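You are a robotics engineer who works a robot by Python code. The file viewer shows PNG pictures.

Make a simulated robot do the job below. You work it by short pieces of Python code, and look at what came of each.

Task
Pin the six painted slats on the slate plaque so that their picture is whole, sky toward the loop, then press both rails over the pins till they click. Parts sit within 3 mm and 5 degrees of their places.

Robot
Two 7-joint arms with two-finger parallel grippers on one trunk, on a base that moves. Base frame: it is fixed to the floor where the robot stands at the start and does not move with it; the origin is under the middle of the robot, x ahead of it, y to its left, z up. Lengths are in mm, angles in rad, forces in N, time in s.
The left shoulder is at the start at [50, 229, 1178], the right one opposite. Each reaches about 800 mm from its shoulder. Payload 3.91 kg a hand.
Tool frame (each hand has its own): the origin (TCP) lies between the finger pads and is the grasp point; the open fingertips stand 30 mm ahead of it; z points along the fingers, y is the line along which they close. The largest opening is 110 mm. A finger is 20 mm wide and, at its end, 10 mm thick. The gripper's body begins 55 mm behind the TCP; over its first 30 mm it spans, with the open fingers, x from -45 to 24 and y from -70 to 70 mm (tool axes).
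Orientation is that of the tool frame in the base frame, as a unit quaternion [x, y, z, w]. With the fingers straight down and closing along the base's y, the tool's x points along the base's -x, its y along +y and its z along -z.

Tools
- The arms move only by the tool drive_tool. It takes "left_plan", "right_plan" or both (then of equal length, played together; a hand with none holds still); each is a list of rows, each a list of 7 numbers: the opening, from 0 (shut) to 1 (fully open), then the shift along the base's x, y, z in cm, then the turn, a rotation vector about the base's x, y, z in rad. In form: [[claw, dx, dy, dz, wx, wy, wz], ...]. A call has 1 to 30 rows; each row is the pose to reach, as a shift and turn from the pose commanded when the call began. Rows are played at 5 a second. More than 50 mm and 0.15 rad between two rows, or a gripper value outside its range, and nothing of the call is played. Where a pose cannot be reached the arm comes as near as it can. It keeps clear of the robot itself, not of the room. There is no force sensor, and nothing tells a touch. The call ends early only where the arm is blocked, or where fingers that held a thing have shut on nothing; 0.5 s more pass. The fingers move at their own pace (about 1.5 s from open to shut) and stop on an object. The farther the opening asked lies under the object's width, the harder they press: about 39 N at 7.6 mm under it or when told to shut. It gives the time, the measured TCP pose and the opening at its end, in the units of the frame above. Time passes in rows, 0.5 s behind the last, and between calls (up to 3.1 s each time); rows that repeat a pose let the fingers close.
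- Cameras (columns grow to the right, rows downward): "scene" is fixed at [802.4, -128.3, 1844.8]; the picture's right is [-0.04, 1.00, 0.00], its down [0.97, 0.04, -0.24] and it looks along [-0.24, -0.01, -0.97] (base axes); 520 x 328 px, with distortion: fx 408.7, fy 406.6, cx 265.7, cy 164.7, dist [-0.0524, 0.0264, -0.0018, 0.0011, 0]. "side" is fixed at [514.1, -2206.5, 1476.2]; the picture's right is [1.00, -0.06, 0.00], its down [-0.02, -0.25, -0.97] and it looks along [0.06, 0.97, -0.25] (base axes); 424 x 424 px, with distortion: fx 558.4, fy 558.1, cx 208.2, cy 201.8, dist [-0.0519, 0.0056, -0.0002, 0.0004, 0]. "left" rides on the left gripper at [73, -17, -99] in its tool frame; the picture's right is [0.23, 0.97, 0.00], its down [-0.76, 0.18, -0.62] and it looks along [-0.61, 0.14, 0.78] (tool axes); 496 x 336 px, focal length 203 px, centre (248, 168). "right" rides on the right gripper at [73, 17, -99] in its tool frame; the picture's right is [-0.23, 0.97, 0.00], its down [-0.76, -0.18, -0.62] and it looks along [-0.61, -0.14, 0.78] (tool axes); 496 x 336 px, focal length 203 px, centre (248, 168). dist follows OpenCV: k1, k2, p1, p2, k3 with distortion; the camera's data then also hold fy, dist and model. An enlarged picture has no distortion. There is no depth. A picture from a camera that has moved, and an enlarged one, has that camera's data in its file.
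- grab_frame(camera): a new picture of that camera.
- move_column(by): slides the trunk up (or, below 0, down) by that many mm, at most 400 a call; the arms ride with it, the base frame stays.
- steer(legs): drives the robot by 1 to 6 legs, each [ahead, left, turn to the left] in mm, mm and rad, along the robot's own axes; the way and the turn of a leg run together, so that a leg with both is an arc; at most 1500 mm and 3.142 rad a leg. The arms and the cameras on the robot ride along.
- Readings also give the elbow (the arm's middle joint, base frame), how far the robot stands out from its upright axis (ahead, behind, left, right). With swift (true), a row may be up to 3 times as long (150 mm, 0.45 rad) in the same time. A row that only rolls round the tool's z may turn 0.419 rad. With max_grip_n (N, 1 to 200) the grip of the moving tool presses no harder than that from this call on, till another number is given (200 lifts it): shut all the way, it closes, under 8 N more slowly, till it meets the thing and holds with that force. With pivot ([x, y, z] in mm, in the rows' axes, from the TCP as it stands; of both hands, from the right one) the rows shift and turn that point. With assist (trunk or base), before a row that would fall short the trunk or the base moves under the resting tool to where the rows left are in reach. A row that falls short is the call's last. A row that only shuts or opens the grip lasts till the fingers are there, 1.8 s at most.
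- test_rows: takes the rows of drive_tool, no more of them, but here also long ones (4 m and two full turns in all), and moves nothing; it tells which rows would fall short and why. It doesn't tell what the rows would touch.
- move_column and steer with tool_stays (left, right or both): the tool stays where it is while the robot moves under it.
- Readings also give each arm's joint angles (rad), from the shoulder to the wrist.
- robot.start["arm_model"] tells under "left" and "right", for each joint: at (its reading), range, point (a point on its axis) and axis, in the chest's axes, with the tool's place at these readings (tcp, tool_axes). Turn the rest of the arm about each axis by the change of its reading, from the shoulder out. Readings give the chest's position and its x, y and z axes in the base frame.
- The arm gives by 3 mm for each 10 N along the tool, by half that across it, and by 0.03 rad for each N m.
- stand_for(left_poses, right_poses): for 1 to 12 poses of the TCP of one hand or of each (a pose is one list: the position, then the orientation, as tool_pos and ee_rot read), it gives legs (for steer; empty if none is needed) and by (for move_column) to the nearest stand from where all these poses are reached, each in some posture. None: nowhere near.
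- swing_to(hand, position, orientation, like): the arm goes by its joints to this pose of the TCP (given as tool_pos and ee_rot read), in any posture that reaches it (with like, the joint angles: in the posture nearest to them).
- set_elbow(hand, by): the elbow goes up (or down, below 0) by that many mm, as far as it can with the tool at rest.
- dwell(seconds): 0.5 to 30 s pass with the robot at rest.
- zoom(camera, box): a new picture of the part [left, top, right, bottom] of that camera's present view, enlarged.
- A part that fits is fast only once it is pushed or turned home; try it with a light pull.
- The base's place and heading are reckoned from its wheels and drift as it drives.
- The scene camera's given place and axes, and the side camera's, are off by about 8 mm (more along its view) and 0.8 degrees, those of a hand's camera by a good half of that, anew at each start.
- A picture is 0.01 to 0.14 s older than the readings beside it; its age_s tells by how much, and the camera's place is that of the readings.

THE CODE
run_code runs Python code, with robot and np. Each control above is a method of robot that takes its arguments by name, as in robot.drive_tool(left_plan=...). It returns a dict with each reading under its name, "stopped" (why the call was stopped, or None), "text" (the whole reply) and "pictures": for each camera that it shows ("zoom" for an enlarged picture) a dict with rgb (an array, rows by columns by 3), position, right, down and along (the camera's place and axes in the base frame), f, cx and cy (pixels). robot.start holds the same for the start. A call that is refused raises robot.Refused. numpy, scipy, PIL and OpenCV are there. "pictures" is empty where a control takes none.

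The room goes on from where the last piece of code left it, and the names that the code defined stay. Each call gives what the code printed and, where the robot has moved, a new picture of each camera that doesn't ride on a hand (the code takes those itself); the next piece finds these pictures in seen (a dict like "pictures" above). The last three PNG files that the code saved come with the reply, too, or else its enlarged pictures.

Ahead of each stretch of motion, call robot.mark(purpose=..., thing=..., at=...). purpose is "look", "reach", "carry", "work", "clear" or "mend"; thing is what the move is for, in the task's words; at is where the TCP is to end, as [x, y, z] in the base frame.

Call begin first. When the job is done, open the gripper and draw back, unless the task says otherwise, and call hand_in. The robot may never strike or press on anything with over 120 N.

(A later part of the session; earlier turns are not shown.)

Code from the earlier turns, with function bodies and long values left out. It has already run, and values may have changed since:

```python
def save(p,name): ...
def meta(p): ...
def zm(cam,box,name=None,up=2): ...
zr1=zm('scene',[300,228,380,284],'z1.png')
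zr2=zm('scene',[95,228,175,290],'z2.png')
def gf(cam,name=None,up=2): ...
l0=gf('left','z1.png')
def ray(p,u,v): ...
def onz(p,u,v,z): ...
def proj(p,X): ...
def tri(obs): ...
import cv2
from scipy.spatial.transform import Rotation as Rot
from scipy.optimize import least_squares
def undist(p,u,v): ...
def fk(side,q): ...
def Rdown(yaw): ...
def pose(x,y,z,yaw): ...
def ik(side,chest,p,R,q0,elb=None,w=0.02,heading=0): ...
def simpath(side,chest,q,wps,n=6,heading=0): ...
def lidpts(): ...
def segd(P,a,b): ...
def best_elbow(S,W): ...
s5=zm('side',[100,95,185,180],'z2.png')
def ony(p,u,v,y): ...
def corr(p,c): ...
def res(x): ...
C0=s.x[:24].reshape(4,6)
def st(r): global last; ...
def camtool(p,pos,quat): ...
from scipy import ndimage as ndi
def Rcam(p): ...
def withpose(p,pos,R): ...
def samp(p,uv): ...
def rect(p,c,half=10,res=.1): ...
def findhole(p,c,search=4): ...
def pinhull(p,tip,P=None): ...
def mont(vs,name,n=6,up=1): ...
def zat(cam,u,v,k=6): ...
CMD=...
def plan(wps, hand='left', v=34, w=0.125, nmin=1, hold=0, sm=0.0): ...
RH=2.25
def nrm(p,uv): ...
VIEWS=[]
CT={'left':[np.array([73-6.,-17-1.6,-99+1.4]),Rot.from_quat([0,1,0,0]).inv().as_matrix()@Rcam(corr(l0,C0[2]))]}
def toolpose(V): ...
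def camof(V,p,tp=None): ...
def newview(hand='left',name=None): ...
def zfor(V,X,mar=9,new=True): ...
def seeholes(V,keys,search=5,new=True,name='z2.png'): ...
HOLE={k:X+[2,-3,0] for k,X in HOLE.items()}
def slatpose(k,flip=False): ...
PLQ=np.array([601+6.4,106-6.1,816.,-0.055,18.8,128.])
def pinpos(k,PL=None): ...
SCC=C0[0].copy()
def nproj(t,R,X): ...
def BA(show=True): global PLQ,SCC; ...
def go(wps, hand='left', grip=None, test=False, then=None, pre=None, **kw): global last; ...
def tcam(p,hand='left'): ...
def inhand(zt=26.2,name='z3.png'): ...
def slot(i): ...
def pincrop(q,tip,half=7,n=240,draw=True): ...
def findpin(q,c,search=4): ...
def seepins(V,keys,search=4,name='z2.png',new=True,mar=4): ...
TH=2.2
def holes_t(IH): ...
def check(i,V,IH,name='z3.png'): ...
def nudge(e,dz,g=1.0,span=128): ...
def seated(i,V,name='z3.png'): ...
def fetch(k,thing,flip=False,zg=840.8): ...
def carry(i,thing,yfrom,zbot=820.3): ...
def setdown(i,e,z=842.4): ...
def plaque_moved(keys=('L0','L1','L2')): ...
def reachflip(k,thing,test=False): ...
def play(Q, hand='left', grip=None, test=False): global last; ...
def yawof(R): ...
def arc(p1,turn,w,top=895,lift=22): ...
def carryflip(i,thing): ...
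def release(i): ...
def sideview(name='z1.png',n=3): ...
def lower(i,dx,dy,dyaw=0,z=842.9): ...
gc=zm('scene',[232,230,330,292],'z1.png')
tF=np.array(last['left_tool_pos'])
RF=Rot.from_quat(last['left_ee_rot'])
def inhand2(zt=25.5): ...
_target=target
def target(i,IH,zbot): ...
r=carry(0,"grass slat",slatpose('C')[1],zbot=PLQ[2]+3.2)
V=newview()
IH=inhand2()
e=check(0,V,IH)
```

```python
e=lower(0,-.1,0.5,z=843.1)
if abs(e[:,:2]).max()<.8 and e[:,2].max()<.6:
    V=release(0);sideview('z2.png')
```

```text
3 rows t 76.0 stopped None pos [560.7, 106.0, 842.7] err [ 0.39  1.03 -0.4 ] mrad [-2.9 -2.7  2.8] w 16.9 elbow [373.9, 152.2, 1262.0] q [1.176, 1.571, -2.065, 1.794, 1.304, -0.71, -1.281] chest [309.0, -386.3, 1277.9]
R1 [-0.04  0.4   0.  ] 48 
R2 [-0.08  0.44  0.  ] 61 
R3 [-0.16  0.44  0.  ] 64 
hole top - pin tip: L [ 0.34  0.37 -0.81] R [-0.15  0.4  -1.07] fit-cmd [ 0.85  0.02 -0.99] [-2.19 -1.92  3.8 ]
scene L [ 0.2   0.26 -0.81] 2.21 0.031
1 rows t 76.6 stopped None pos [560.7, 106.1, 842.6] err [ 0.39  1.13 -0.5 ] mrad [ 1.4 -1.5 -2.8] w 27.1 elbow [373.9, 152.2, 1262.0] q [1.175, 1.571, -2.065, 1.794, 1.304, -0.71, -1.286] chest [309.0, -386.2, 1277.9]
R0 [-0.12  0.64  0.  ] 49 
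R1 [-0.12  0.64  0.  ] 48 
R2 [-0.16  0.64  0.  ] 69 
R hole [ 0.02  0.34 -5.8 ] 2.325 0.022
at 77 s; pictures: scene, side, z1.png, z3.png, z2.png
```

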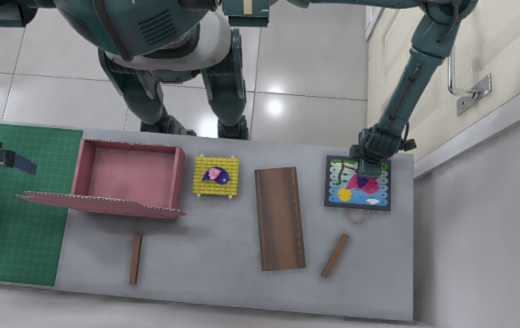

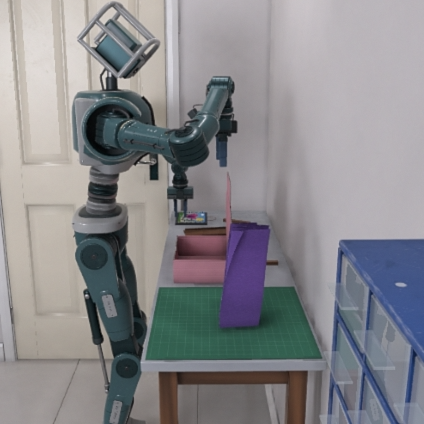

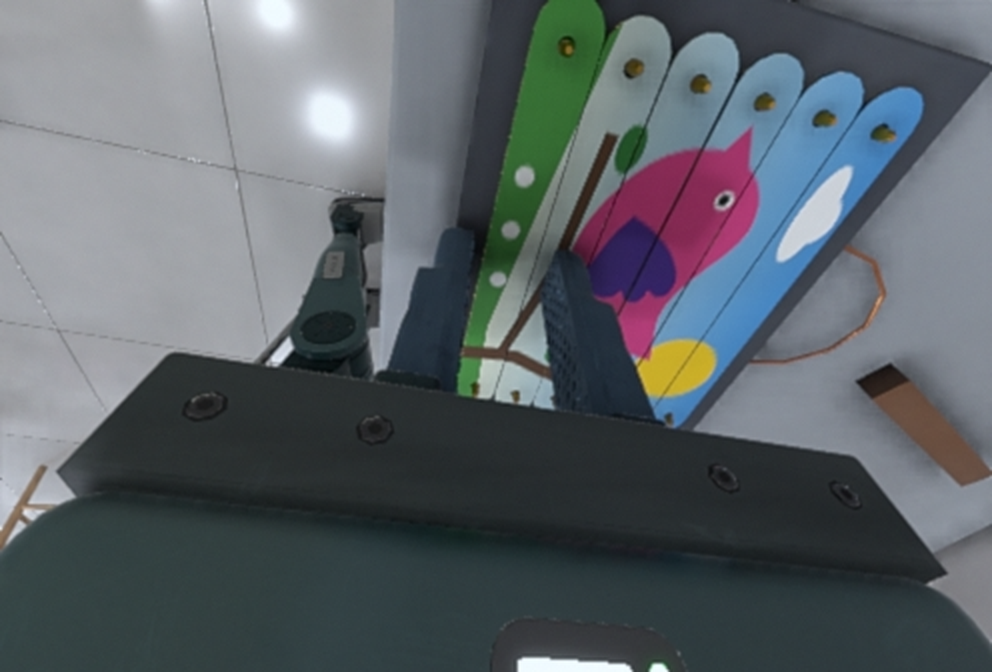

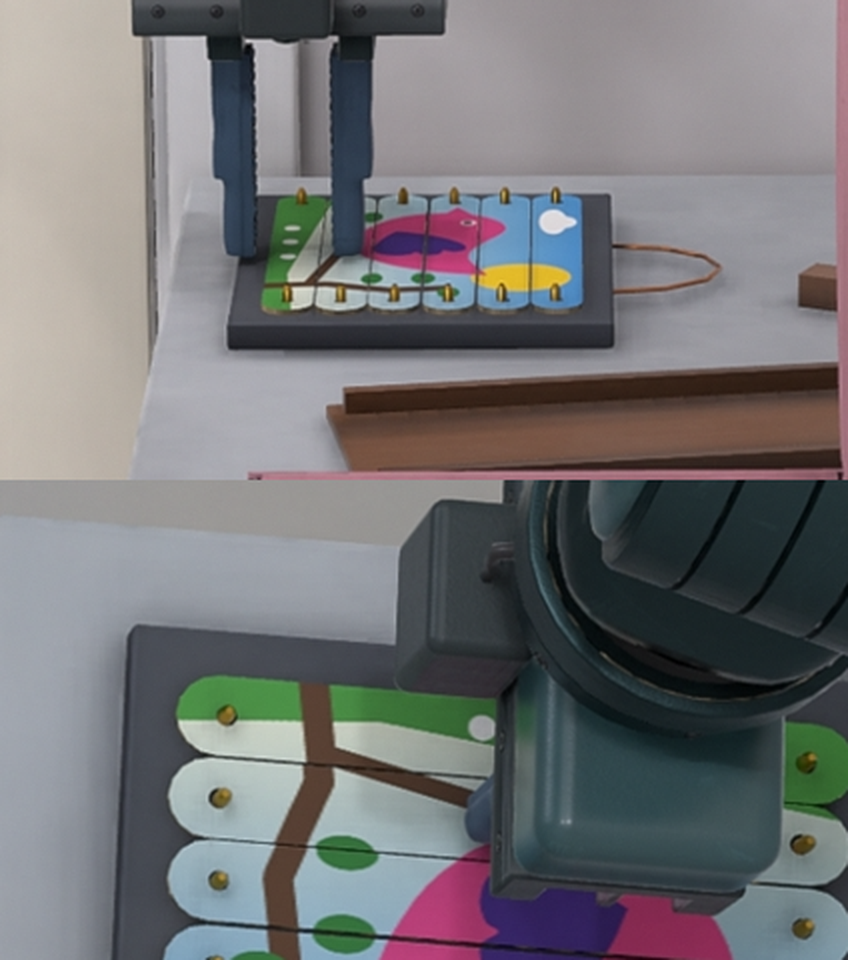

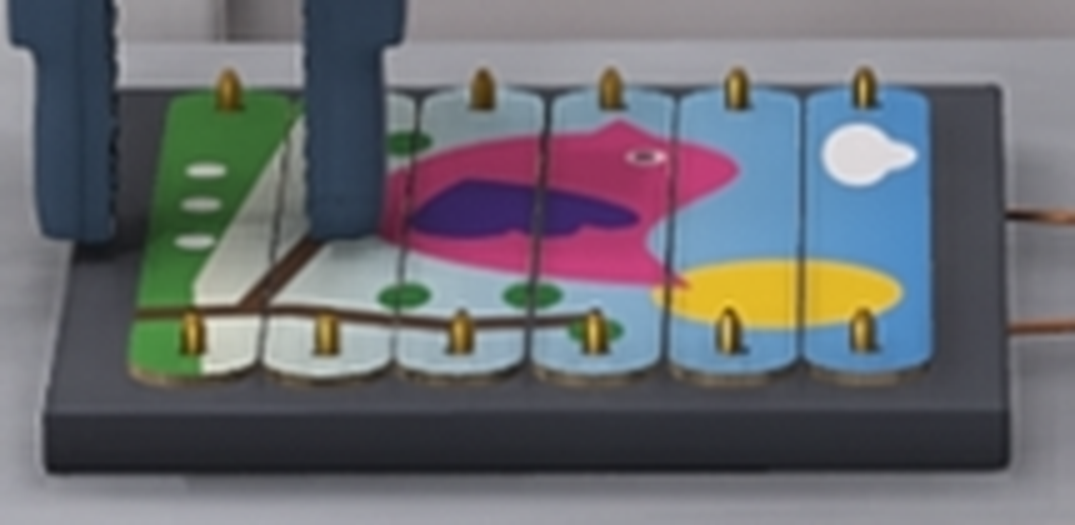

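```python
def boxcorners(x,up=1):
    # x: centre of top face (3), rotvec (3), L,W,H ; up=+1 in base frame, -1 in tool frame
    S=np.array([[a,b,c] for a in(-.5,.5) for b in(-.5,.5) for c in(0,-up)])*x[6:9]
    return x[:3]+Rot.from_rotvec(x[3:6]).apply(S)
def boxedges(x,cam,up):
    R=Rot.from_rotvec(x[3:6]);l=R.inv().apply(cam-x[:3]);l[2]*=up
    vis={(0,0):l[0]<-x[6]/2,(0,1):l[0]>x[6]/2,(1,0):l[1]<-x[7]/2,(1,1):l[1]>x[7]/2,(2,0):True,(2,1):False};E=[]
    for ax in range(3):
        o=[a for a in range(3) if a!=ax]
        for s0 in(0,1):
            for s1 in(0,1):
                if vis[(o[0],s0)] or vis[(o[1],s1)]:
                    b=s0*(4>>o[0])+s1*(4>>o[1]);E.append((b,b+(4>>ax),ax))
    return E
def fitbox(pics,x,free,up=1,keep=None,srch=(2.5,1,.4,.3),name=None):
    x=np.array(x,float)
    for sr in srch:
        C=boxcorners(x,up);M=[]
        for q in pics:
            for a,b,ax in boxedges(x,q['position'],up):
                if ax==2: continue
                for t in np.linspace(.03,.97,60) if ax==0 else np.linspace(.1,.9,14):
                    P=C[a]+(C[b]-C[a])*t
                    if keep and not keep(P): continue
                    uv=proj(q,P);Hh,W=q['rgb'].shape[:2]
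                    if not(6<uv[0]<W-6 and 6<uv[1]<Hh-6): continue
                    d=proj(q,C[b])-proj(q,C[a]);d/=np.linalg.norm(d);n=np.array([-d[1],d[0]]);k=q['f']/((P-q['position'])@q['along'])
                    ss=np.arange(-max(sr*k,2),max(sr*k,2),.2)
                    pr=samp(q,uv+ss[None,:,None]*n+np.arange(-2,3)[:,None,None]*d).mean(0)
                    g=np.linalg.norm(ndi.gaussian_filter1d(pr,3,axis=0,order=1,mode='nearest'),axis=1);i=g.argmax()
                    if g[i]>.8 and 1<i<len(g)-2: M.append((q,a,b,t,uv+n*ss[i],n,k))
        def res(y):
            z=x.copy();z[free]=y;C=boxcorners(z,up)
            return np.array([(proj(q,C[a]+(C[b]-C[a])*t)-uv)@n/k for q,a,b,t,uv,n,k in M])
        s=least_squares(res,x[free],loss='cauchy',f_scale=sr/4,x_scale='jac');x[free]=s.x
    print('box',x*[1,1,1,1e3,1e3,1e3,1,1,1],'n',len(M),'mad %.3f'%np.median(abs(s.fun)))
    if name:
        vs=[];C=boxcorners(x,up)
        for q in pics:
            im=np.asarray(q['rgb']).astype(np.uint8).copy()
            for a,b,ax in boxedges(x,q['position'],up):
                for t in np.linspace(0,1,40 if ax==0 else 6):
                    u=proj(q,C[a]+(C[b]-C[a])*t)-.5;cv2.circle(im,(int(u[0]*16),int(u[1]*16)),14,(0,255,0),-1,cv2.LINE_AA,4)
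            vs.append(im)
        mont(vs,name,2)
    return x
q1=corr(zr1,SCC);q2=corr(zr2,SCC)
V4=VIEWS[4]
hv=camof(V,zm('left',[413,175,496,250]))
A=np.array([onz(q1,u/2,v/2,811) for u,v in[(560,59),(627,96),(366,587),(298,547)]]);d=A[2]+A[3]-A[0]-A[1]
RA1=fitbox([q1,hv],np.r_[A.mean(0),0,0,np.arctan2(d[1],d[0]),120,16,12],[0,1,2,5,6,7,8],name='z1.png')
A=np.array([onz(q2,u/2,v/2,811) for u,v in[(520,76),(586,80),(520,593),(452,588)]]);d=A[2]+A[3]-A[0]-A[1]
RA2=fitbox([q2],np.r_[A.mean(0)[:2],RA1[2],0,0,np.arctan2(d[1],d[0]),120,16,12],[0,1,5,6,7,8],name='z2.png')
print(PLQ,HOLE['A0'])
```

```text
box [ 795.43   38.76  811.14    0.      0.   -513.05  119.92   16.06   11.92] n 377 mad 0.050
box [ 815.92 -459.31  811.14    0.      0.    -42.48  120.21   16.13   11.92] n 208 mad 0.001
[608.08 102.3  817.41  -0.06  18.81 128.13] [ 600.01 -175.76  814.2 ]
at 77 s; pictures: z1.png, z2.png
```

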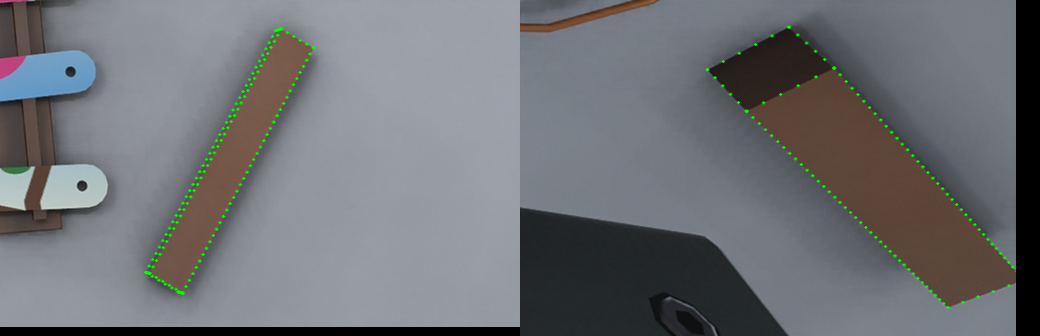

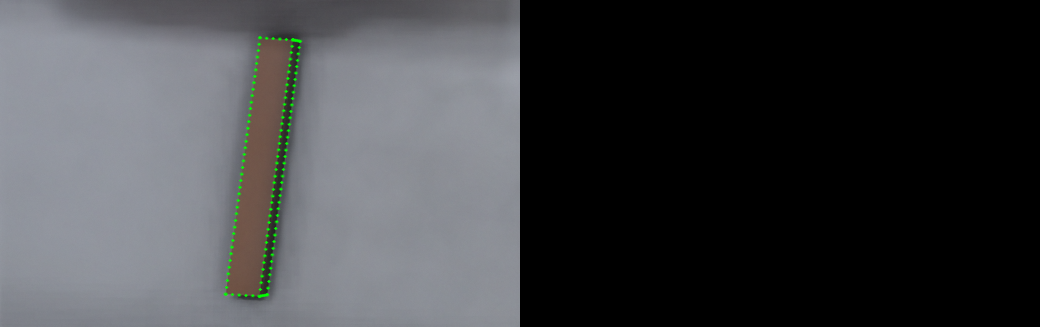

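```python
c=RA1[:3]+[-1.2,0,0];yw=RA1[5];p0=CMD['left'][0];y0=yawof(CMD['left'][1]);m=(p0+c)/2
robot.mark(purpose='reach',thing='first rail',at=[c[0],c[1],833.3])
wp=[(p0+[0,0,24],None,30),([m[0],m[1],890],Rdown((y0+yw)/2),34),([c[0],c[1],866],Rdown(yw),34),([c[0],c[1],845],Rdown(yw),34),([c[0],c[1],833.3],Rdown(yw),34)]
go(wp,test=True,sm=.4,v=30)
r=go(wp,sm=.4,v=30,then=0,grip=200)
def railinhand(zt=21.5,name='z2.png',free=[0,1,2,5]):
    zs_=[tcam(zat('left',*proj(tcam(l0),[x,0,zt]),k=5)) for x in(55,33,12)]
    return fitbox(zs_,[0,0,zt,0,0,0,120,16,12],free,up=-1,keep=lambda P:P[0]>14,srch=(1.2,.6,.25,.2),name=name)
RI=railinhand();g=gf('left','z1.png')
```

```text
18 every row is in reach
19 rows t 81.2 stopped None pos [795.3, 37.7, 833.8] err [ 1.07 -1.06  0.5 ] mrad [ 0.5  1.9 -0.7] w 14.8 elbow [556.5, 72.3, 1200.2] q [1.22, 0.892, -1.906, 1.098, 1.649, -0.935, -0.29] chest [310.4, -385.2, 1279.4]
box [ -0.25  -0.07  21.     0.     0.    -0.36 120.    16.    12.  ] n 130 mad 0.002
at 81 s; pictures: scene, side, z2.png, z1.png
```

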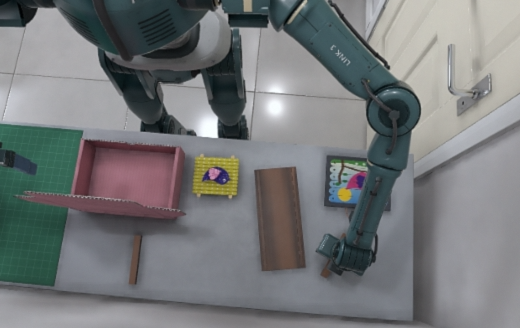

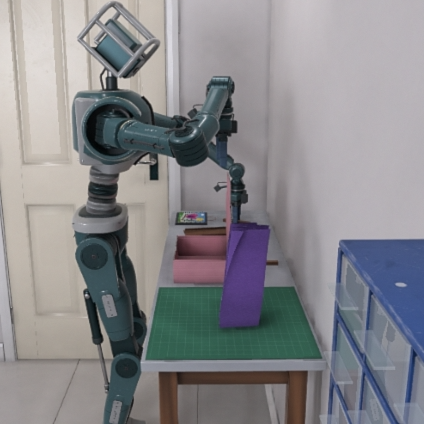

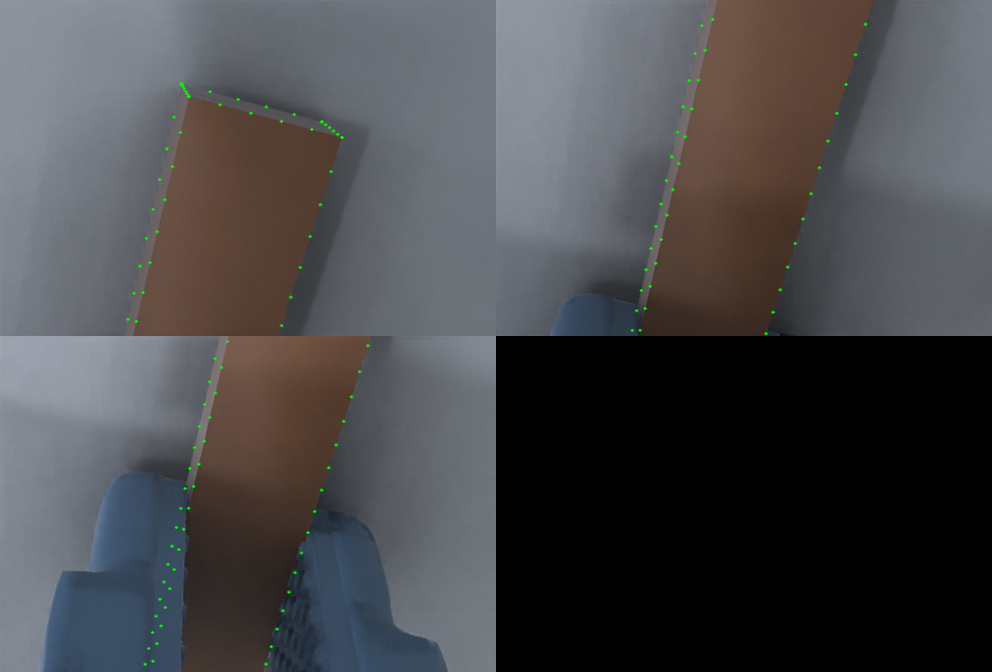

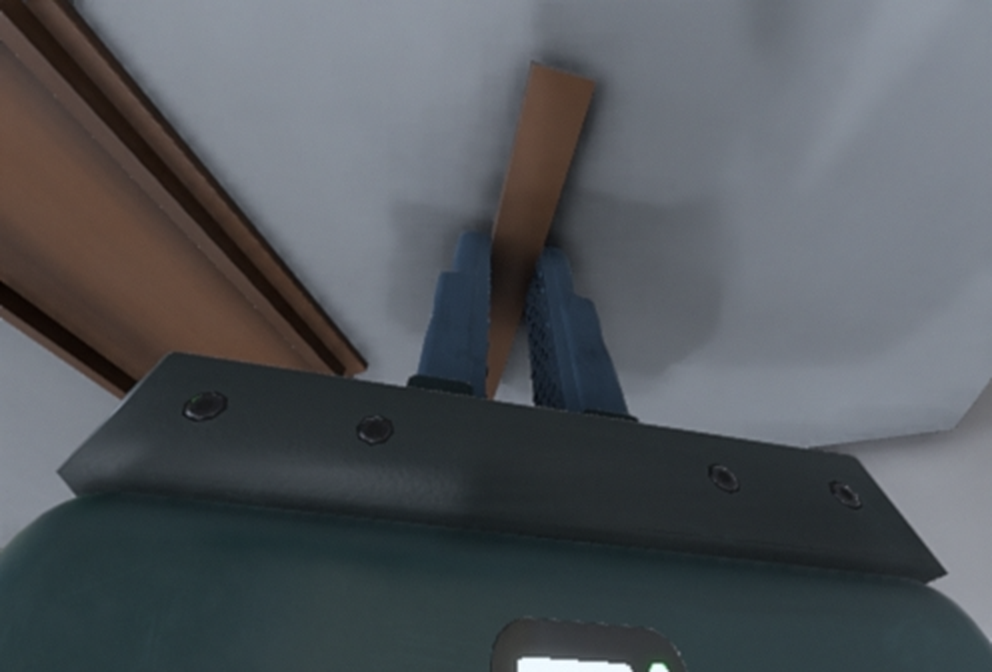

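```python
def finddisc(q,c,r,search=3):
    global RH
    old=RH;RH=r
    try: return findhole(q,c,search)
    finally: RH=old
ZS=PLQ[2]-8+TH
Vl=VIEWS[-1];q=camof(Vl,Vl['p']);LM={}
for k,(u,v) in dict(f1=(524,176),f2=(511,230),f3=(498,279),eye=(724,200)).items():
    o=finddisc(q,onz(q,u/2,v/2,ZS),3.2,1.5);LM[k]=o[0];print(k,o[:3])
for Vv in VIEWS[-8:-3]:
    q=camof(Vv,Vv['p']);o=finddisc(q,LM['eye'],3.2,1.5);print('eye',o[:3])
RI[2]=21.3
def rowc(s): return (pinpos(s+'0')+pinpos(s+'5'))/2
def railtarget(s,zbot,flip=0):
    R=Rdown(PLQ[3]+RI[5]+flip);t=rowc(s)-R.apply(RI[:3]*[1,0,0]);t[2]=zbot+12+RI[2];return t,R
t,R=railtarget('R',PLQ[2]+3);t=t+[-.4,0,0];p0=CMD['left'][0];m=(p0+t)/2;print(t)
robot.mark(purpose='carry',thing='first rail',at=[t[0],t[1],849])
wp=[(p0+[0,0,25],None,0),([m[0],m[1],890],Rdown((RA1[5]+PLQ[3])/2),0),(t+[0,0,22],R,0),(t+[0,0,6],R,0),(t,R,0)]
go(wp,test=True,sm=.7,v=30);r=go(wp,sm=.7,v=30)
V=newview(name='z1.png');seepins(V,['L1','L2','L3','L4','L5'],search=3,mar=3)
g=zm('scene',[320,160,407,215],'z3.png')
```

```text
f1 (array([560.92, 135.83, 811.61]), np.float64(3.090670008968413), 0.08324611781801172)
f2 (array([559.76, 117.87, 811.61]), np.float64(3.104191884648375), 0.04833958410045791)
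f3 (array([558.9 ,  98.41, 811.61]), np.float64(3.359932547215893), 0.08897380871709104)
eye (array([625.3 , 138.15, 811.61]), np.float64(3.2285285932179124), 0.05234903631467014)
eye (array([624.89, 138.09, 811.61]), np.float64(3.2160786530886103), 0.055197226177573944)
eye (array([625.39, 138.13, 811.61]), np.float64(3.185228951857246), 0.0698611001295304)
eye (array([625.39, 138.08, 811.61]), np.float64(3.23772973996609), 0.05698661939387817)
eye (array([625.4 , 138.14, 811.61]), np.float64(3.231663426525367), 0.05460973522255452)
eye (array([625.31, 138.15, 811.61]), np.float64(3.2055643410863905), 0.05554872968982294)
[611.44 166.26 853.71]
13 every row is in reach
13 rows t 84.2 stopped None pos [612.5, 165.9, 853.6] err [ 1.06 -0.36 -0.11] mrad [ 0.2  6.  -1.1] w 14.8 elbow [398.9, 149.2, 1254.7] q [1.197, 1.485, -1.981, 1.503, 1.599, -0.792, -0.049] chest [310.4, -385.2, 1279.0]
L1 [-0.24 -0.52  0.  ] 60 
L2 [-0.28 -0.52  0.  ] 70 
L3 [-0.28 -0.52  0.  ] 64 
L4 [-0.28 -0.52  0.  ] 61 
L5 [-0.36 -0.48  0.  ] 57
at 84 s; pictures: scene, side, z1.png, z2.png, z3.png
```

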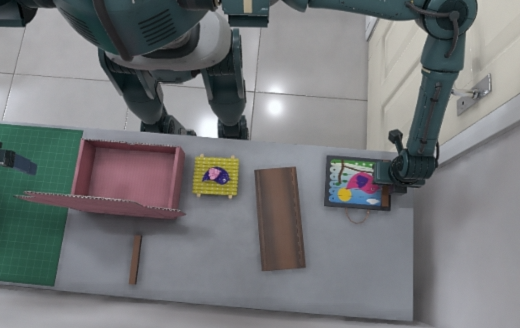

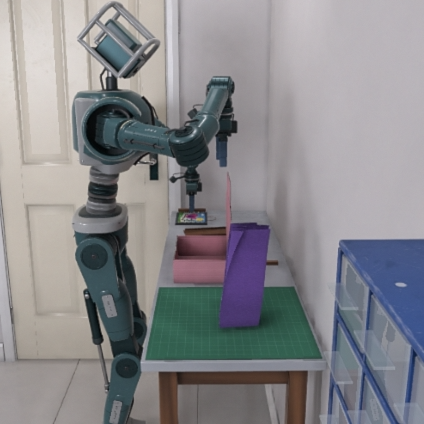

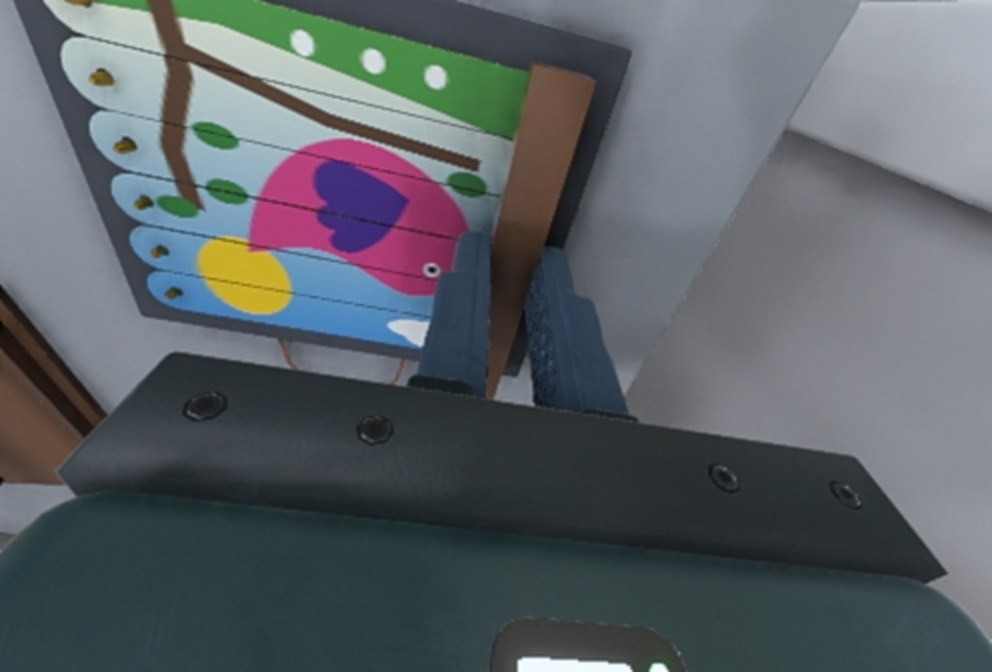

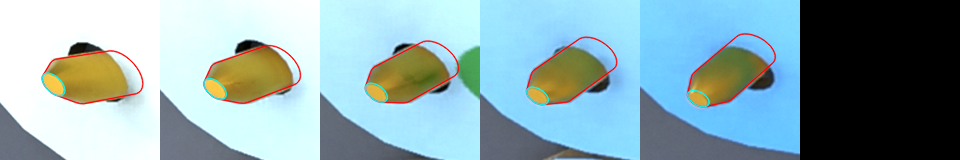

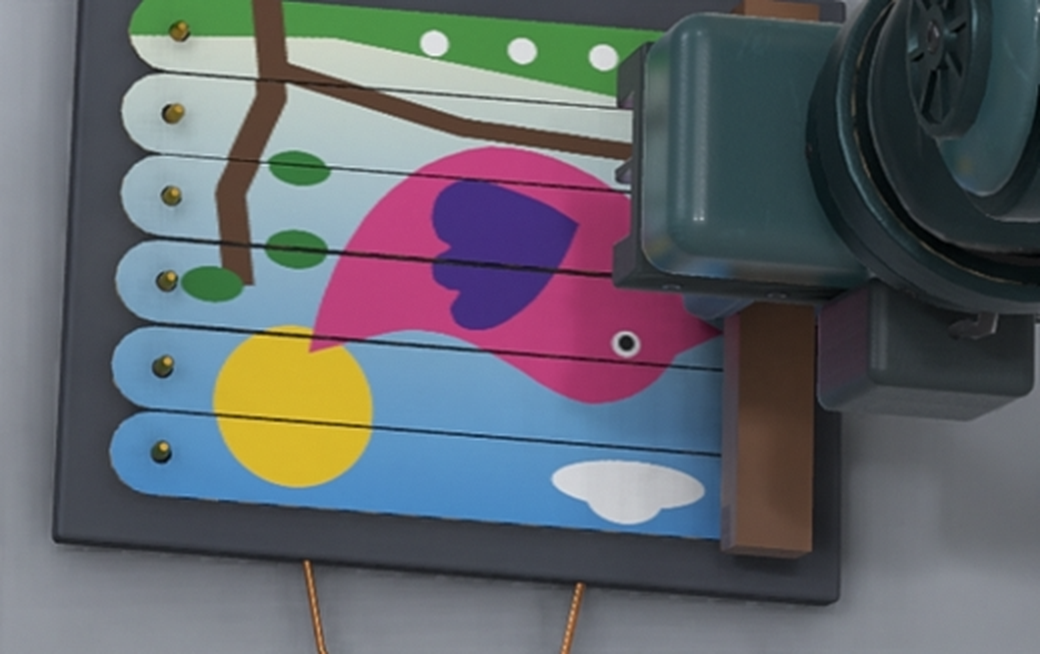

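```python
qs=corr(g,SCC)
for k in LM:
    o=finddisc(qs,LM[k],3.2,1.5);print(k,o[0]-LM[k],o[1:3]);LM[k]=(LM[k]+o[0])/2
def locate(V,pins,lms,prior=(.6,.002),search=3,off=None):
    obs=[]
    for k in pins:
        q=zfor(V,pinpos(k),mar=3)
        if q is None: continue
        c,s=findpin(q,pinpos(k),search)
        if s>20: obs.append((k,pinpos(k),nrm(q,proj(q,c))))
    for k in lms:
        q=zfor(V,LM[k],mar=6)
        if q is None: continue
        o=finddisc(q,LM[k],3.2,search)
        if o and abs(o[1]-3.2)<.2 and o[2]<.06: obs.append((k,LM[k],nrm(q,proj(q,o[0]))))
    t,R=off or toolpose(V);ct,cR=CT[V['hand']]
    def res(d):
        Rt=(Rot.from_rotvec(d[3:])*R).as_matrix();tc=t+d[:3]+Rt@ct
        return np.concatenate([d[:3]/prior[0],d[3:]/prior[1]]+[(nproj(tc,Rt@cR,X)-n)*np.linalg.norm(X-tc)/.12 for k,X,n in obs])
    s=least_squares(res,np.zeros(6),x_scale='jac');s=least_squares(res,s.x,x_scale='jac',loss='soft_l1',f_scale=2);V['fit']=(t+s.x[:3],Rot.from_rotvec(s.x[3:])*R)
    print('located by',[o[0] for o in obs],'d',s.x*[1,1,1,1e3,1e3,1e3],'max res %.1f'%abs(s.fun[6:]).max())
def railcheck(s,V,RI):
    t,R=V['fit'];Rr=Rot.from_rotvec(RI[3:6]);P=t+R.apply(RI[:3]+Rr.apply([[2.5*PLQ[4],0,12],[-2.5*PLQ[4],0,12]]))
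    P=P[np.argsort(P[:,0])];e=P-[pinpos(s+'0'),pinpos(s+'5')]
    print('rail bottom - pin tip: near',e[0],'far',e[1],'fit-cmd',t-CMD['left'][0],(R*CMD['left'][1].inv()).as_rotvec()*1e3);return e
LP=['L1','L2','L3','L4','L5']
locate(V,LP,list(LM));RI=railinhand(21.2,free=[0,1,2,4,5]);RI=railinhand(21.2);e=railcheck('R',V,RI)
t,R=V['fit'];x0=np.r_[t+R.apply(RI[:3]),0,0,PLQ[3],120,16,12];print(x0)
xs=fitbox([qs],x0,[0,1,5],keep=lambda P:P[0]>630 or P[0]<553,srch=(1.2,.6,.4),name='z1.png');print(xs[:3]-rowc('R'),xs[5]-PLQ[3])
sideview('z3.png')
```

```text
f1 [ 0.17 -0.21  0.  ] (np.float64(3.0174463073394984), 0.07484906296623506)
f2 [ 0.21 -0.18  0.  ] (np.float64(3.023089698579559), 0.06982748445044829)
f3 [ 0.13 -0.21  0.  ] (np.float64(3.239021064096534), 0.0554601684093019)
eye [ 0.24 -0.16  0.  ] (np.float64(3.015020077048882), 0.05321127443392126)
located by ['L1', 'L2', 'L3', 'L4', 'L5', 'f3'] d [ 0.48  0.46  0.05  0.57  0.38 -1.19] max res 2.1
box [ -0.23  -0.08  20.76   0.    -2.92  -0.2  120.    16.    12.  ] n 139 mad 0.003
box [ -0.24  -0.07  20.87   0.     0.    -0.56 120.    16.    12.  ] n 139 mad 0.001
rail bottom - pin tip: near [ 0.55 -0.31  3.44] far [ 0.53 -0.6   2.89] fit-cmd [ 1.15 -0.36 -0.27] [-0.83  5.9  -3.3 ]
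[612.7  165.8  832.57   0.     0.    -0.06 120.    16.    12.  ]
box [612.62 165.68 832.57   0.     0.   -63.32 120.    16.    12.  ] n 90 mad 0.078
[ 0.53 -0.56 15.16] -0.00072869180684354
at 84 s; pictures: z2.png, z1.png, z3.png
```

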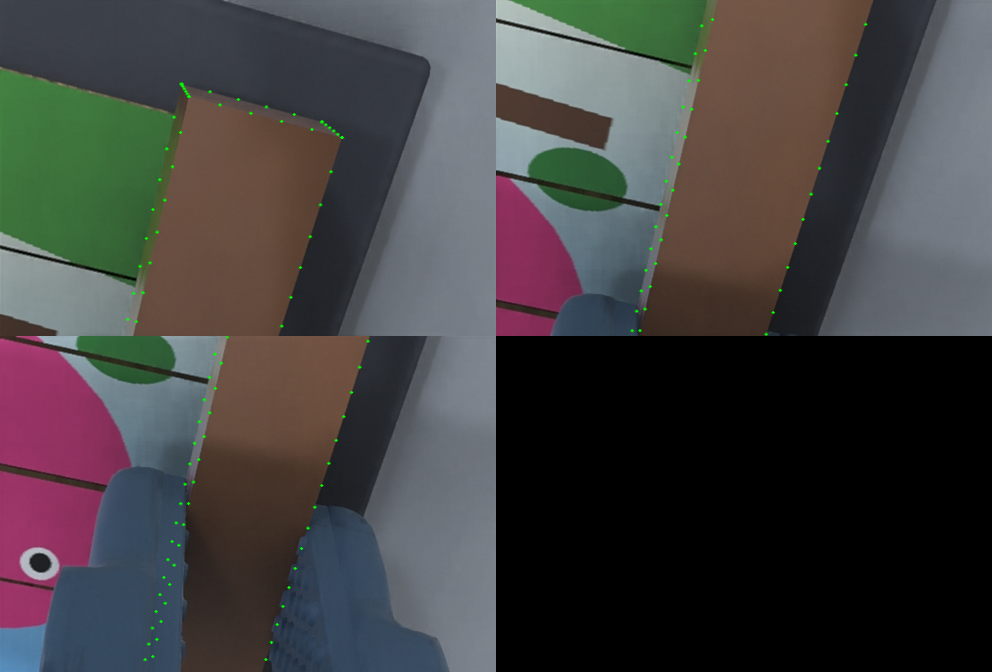

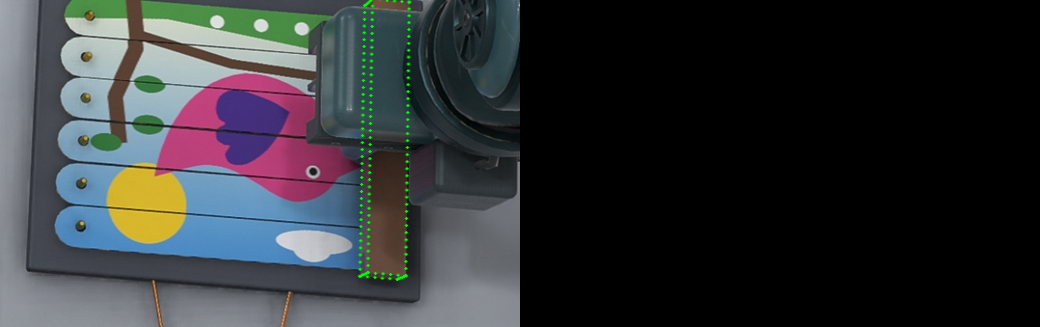

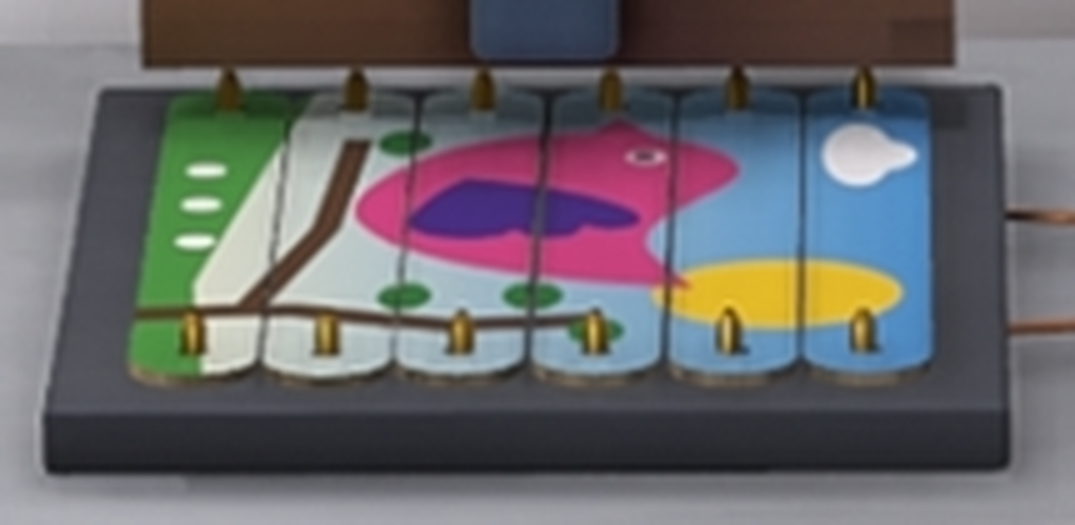

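```python
p,R,w=CMD['left']
robot.mark(purpose='work',thing='first rail',at=[p[0],p[1],844.6])
r=go([(p+[-.4,.35,-2],R,0),([p[0]-.4,p[1]+.35,844.0],R,0)],nmin=4)
def railstate(s,pins,lms):
    global V,RI
    V=newview();locate(V,pins,lms);RI=railinhand(RI[2],name=None);e=railcheck(s,V,RI);sideview('z3.png');return e
e=railstate('R',LP,list(LM))
```

```text
4 rows t 85.3 stopped None pos [612.0, 165.9, 846.5] err [ 0.96 -0.71  2.5 ] mrad [ 0.2  6.  -1.1] w 14.8 elbow [404.1, 147.0, 1250.8] q [1.176, 1.464, -1.988, 1.48, 1.609, -0.766, -0.054] chest [310.1, -385.6, 1279.1]
located by ['L1', 'L2', 'L3', 'L4', 'L5', 'f3'] d [ 0.51  0.46 -0.06  0.72  0.04 -1.86] max res 2.1
box [ -0.24  -0.08  20.78   0.     0.    -0.74 120.    16.    12.  ] n 141 mad 0.020
rail bottom - pin tip: near [ 0.16 -0.   -4.49] far [ 0.15 -0.25 -5.03] fit-cmd [ 1.16 -0.41  1.43] [ 0.49  5.68 -3.02]
at 85 s; pictures: scene, side, z3.png
```

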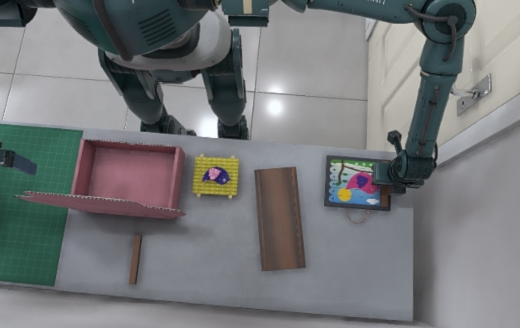

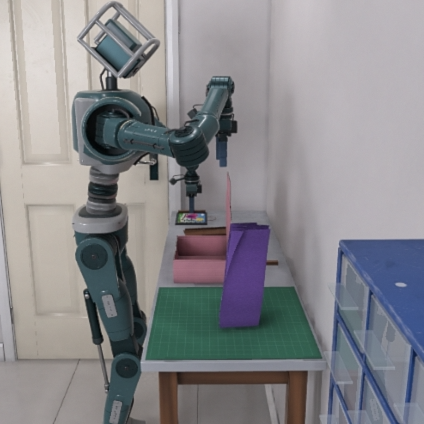

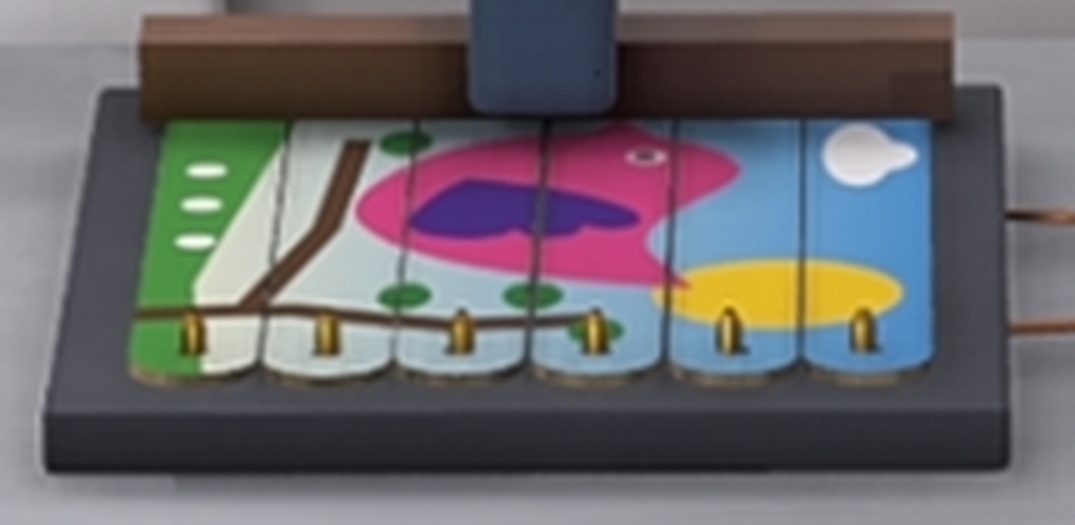

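```python
def sideimg(n=4): return np.mean([np.asarray(zat('side',192,222)['rgb']).astype(float) for _ in range(n)],axis=0)
S_touch=sideimg()
p,R,w=CMD['left']
r=go([([p[0],p[1],835.5],R,0)],nmin=4)
e=railstate('R',LP,list(LM));S_press=sideimg()
def edge_row(a,cols,rows):
    pr=a[rows[0]:rows[1],cols[0]:cols[1]].mean(1);g=np.linalg.norm(np.diff(pr,axis=0),axis=1);i=g.argmax();sl=slice(max(i-1,0),i+2)
    return rows[0]+1+(g[sl]*np.arange(len(g))[sl]).sum()/g[sl].sum()
for a in(S_touch,S_press): print([round(edge_row(a,c,rw),2) for c,rw in[((140,165),(138,146)),((265,290),(138,146)),((145,160),(160,168)),((268,285),(160,168)),((150,290),(229,240))]])
```

```text
4 rows t 86.3 stopped None pos [612.0, 166.0, 846.5] err [ 0.96 -0.61 11.  ] mrad [ 0.1  4.  -1.1] w 14.8 elbow [406.5, 146.8, 1250.5] q [1.169, 1.457, -1.986, 1.466, 1.623, -0.763, -0.066] chest [306.2, -388.2, 1279.4]
located by ['L1', 'L2', 'L3', 'L4', 'L5', 'f3'] d [ 0.41  0.43 -0.16  0.96  0.26 -1.14] max res 2.0
box [ -0.23  -0.08  20.77   0.     0.    -0.74 120.    16.    12.  ] n 140 mad 0.021
rail bottom - pin tip: near [ 0.14 -0.05 -4.58] far [ 0.13 -0.19 -5.03] fit-cmd [ 1.11 -0.4   9.88] [ 0.42  4.76 -1.87]
[np.float64(142.98), np.float64(142.42), np.float64(164.22), np.float64(164.11), np.float64(234.8)]
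[np.float64(143.03), np.float64(142.42), np.float64(164.68), np.float64(164.12), np.float64(234.8)]
at 86 s; pictures: scene, side, z3.png
```

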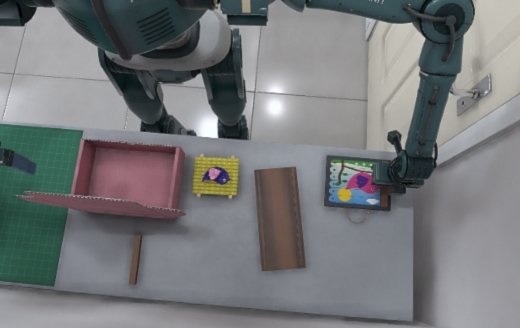

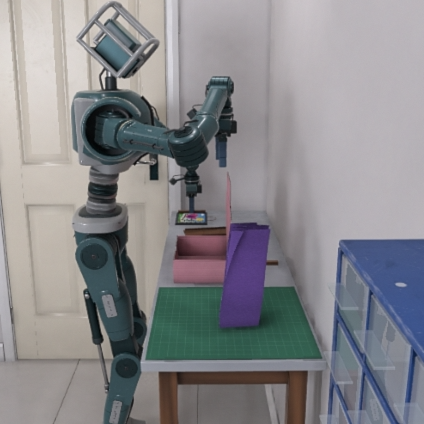

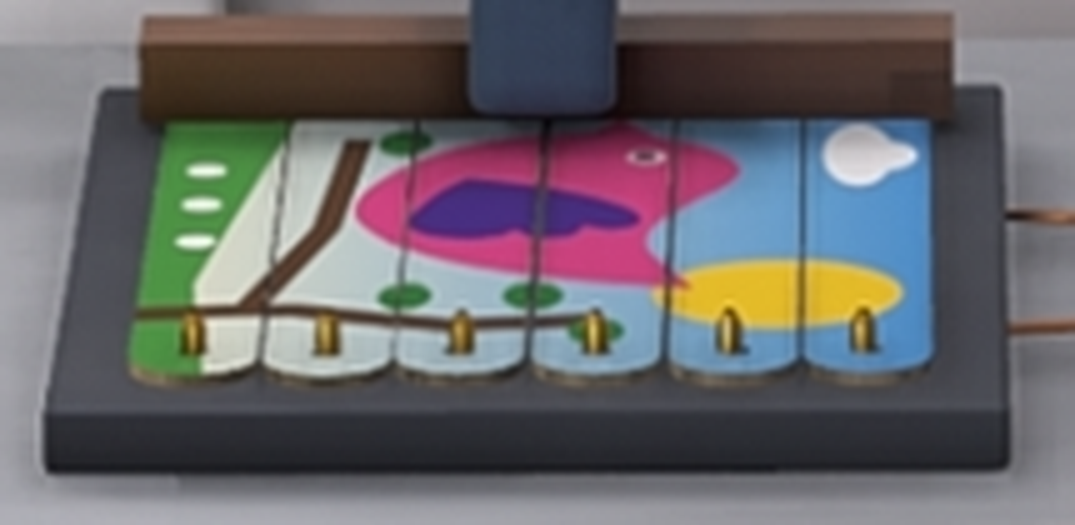

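```python
Vp=V
p,R,w=CMD['left']
r=go([([p[0],p[1],849.0],R,0)],nmin=4)
e=railstate('R',LP,list(LM));S_pull=sideimg()
for a in(S_press,S_pull): print([round(float(edge_row(a,c,rw)),2) for c,rw in[((140,165),(134,146)),((265,290),(134,146)),((145,160),(156,168)),((268,285),(156,168)),((150,290),(229,240)),((126,131),(152,162)),((298,303),(152,162))]])
```

```text
4 rows t 87.6 stopped None pos [612.1, 167.2, 846.5] err [ 1.06  0.59 -2.5 ] mrad [4.2 5.9 0.9] w 14.8 elbow [402.2, 148.9, 1251.9] q [1.173, 1.471, -1.977, 1.491, 1.592, -0.771, -0.04] chest [308.5, -385.6, 1278.0]
located by ['L1', 'L2', 'L3', 'L4', 'L5', 'f3'] d [ 0.26 -0.03  0.06  0.09  0.44 -3.83] max res 1.8
box [ -0.23  -0.08  20.81   0.     0.    -0.56 120.    16.    12.  ] n 141 mad 0.020
rail bottom - pin tip: near [ 0.14  0.14 -3.66] far [ 0.12 -0.17 -4.15] fit-cmd [ 1.11 -0.43 -2.68] [ 4.33  4.92 -3.44]
[143.03, 142.42, 164.68, 164.12, 234.8, 157.57, 156.99]
[141.21, 140.87, 162.73, 162.31, 234.64, 155.89, 155.2]
at 88 s; pictures: scene, side, z3.png
```

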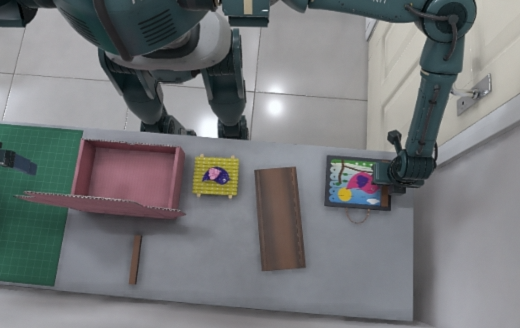

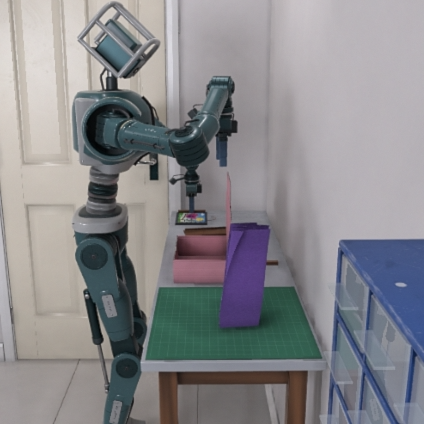

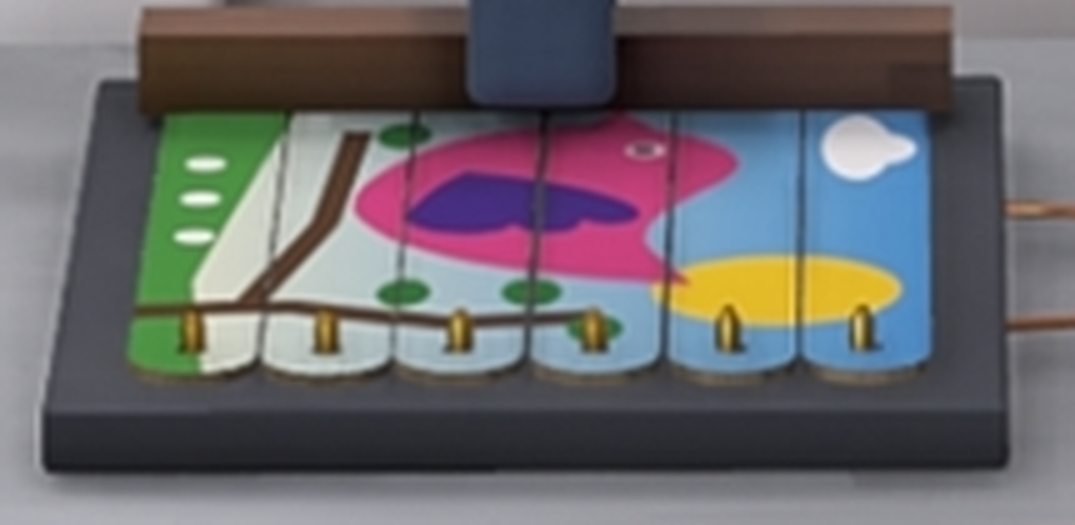

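```python
p,R,w=CMD['left']
robot.mark(purpose='clear',thing='first rail',at=[p[0]+5,p[1]-45,915])
r=play([([p[0],p[1],846.5],0,0),([p[0],p[1],845.2],0,0),([p[0],p[1],845.2],0,32),([p[0],p[1],856],0,32),([p[0],p[1]-3,878],0.02,32),([p[0]+2,p[1]-18,900],0.14,32),([p[0]+4,p[1]-36,911],0.27,32),([p[0]+5,p[1]-45,915],0.35,32)])
sideview('z1.png');plaque_moved(('L0','L2','L4','L5'))
q=corr(gc,SCC)
for (u,v,z) in[(95,420,-125),(140,520,-125),(95,420,-110),(140,520,-110)]:
    print('cam corner',RF.inv().apply(onz(q,u/2,v/2,tF[2]-z)-tF))
q=corr(s5,C0[1]);print('box',ony(q,398/2,480/2,-190)-[362.2,-206.2,1103.7],ony(q,390/2,425/2,-222)-[362.2,-206.2,1103.7],ony(q,390/2,533/2,-222)-[362.2,-206.2,1103.7])
sl=zm('scene',[110,180,200,237],'z2.png')
sl2=zm('side',[195,165,280,250],'z3.png')
```

```text
every row is in reach
8 rows t 89.9 stopped None pos [617.5, 121.6, 915.4] err [ 1.46 -0.01  0.4 ] mrad [ 4.2 -1.4 -0.1] w 32.2 elbow [365.8, 152.1, 1270.1] q [1.255, 1.604, -1.845, 1.777, 1.44, -0.991, 0.504] chest [308.2, -386.0, 1278.1]
plaque shift [[-0.03, 1.02], [0.04, 0.88], [-0.05, 0.86], [-0.01, 0.85]]
cam corner [  97.88  -11.99 -125.12]
cam corner [  89.48  -31.69 -125.08]
cam corner [  98.72  -12.27 -110.12]
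cam corner [  90.17  -32.31 -110.08]
box [44.92 16.2  73.42] [ 44.59 -15.8   97.88] [ 43.29 -15.8   59.05]
at 90 s; pictures: scene, side, z1.png, z2.png, z3.png
```

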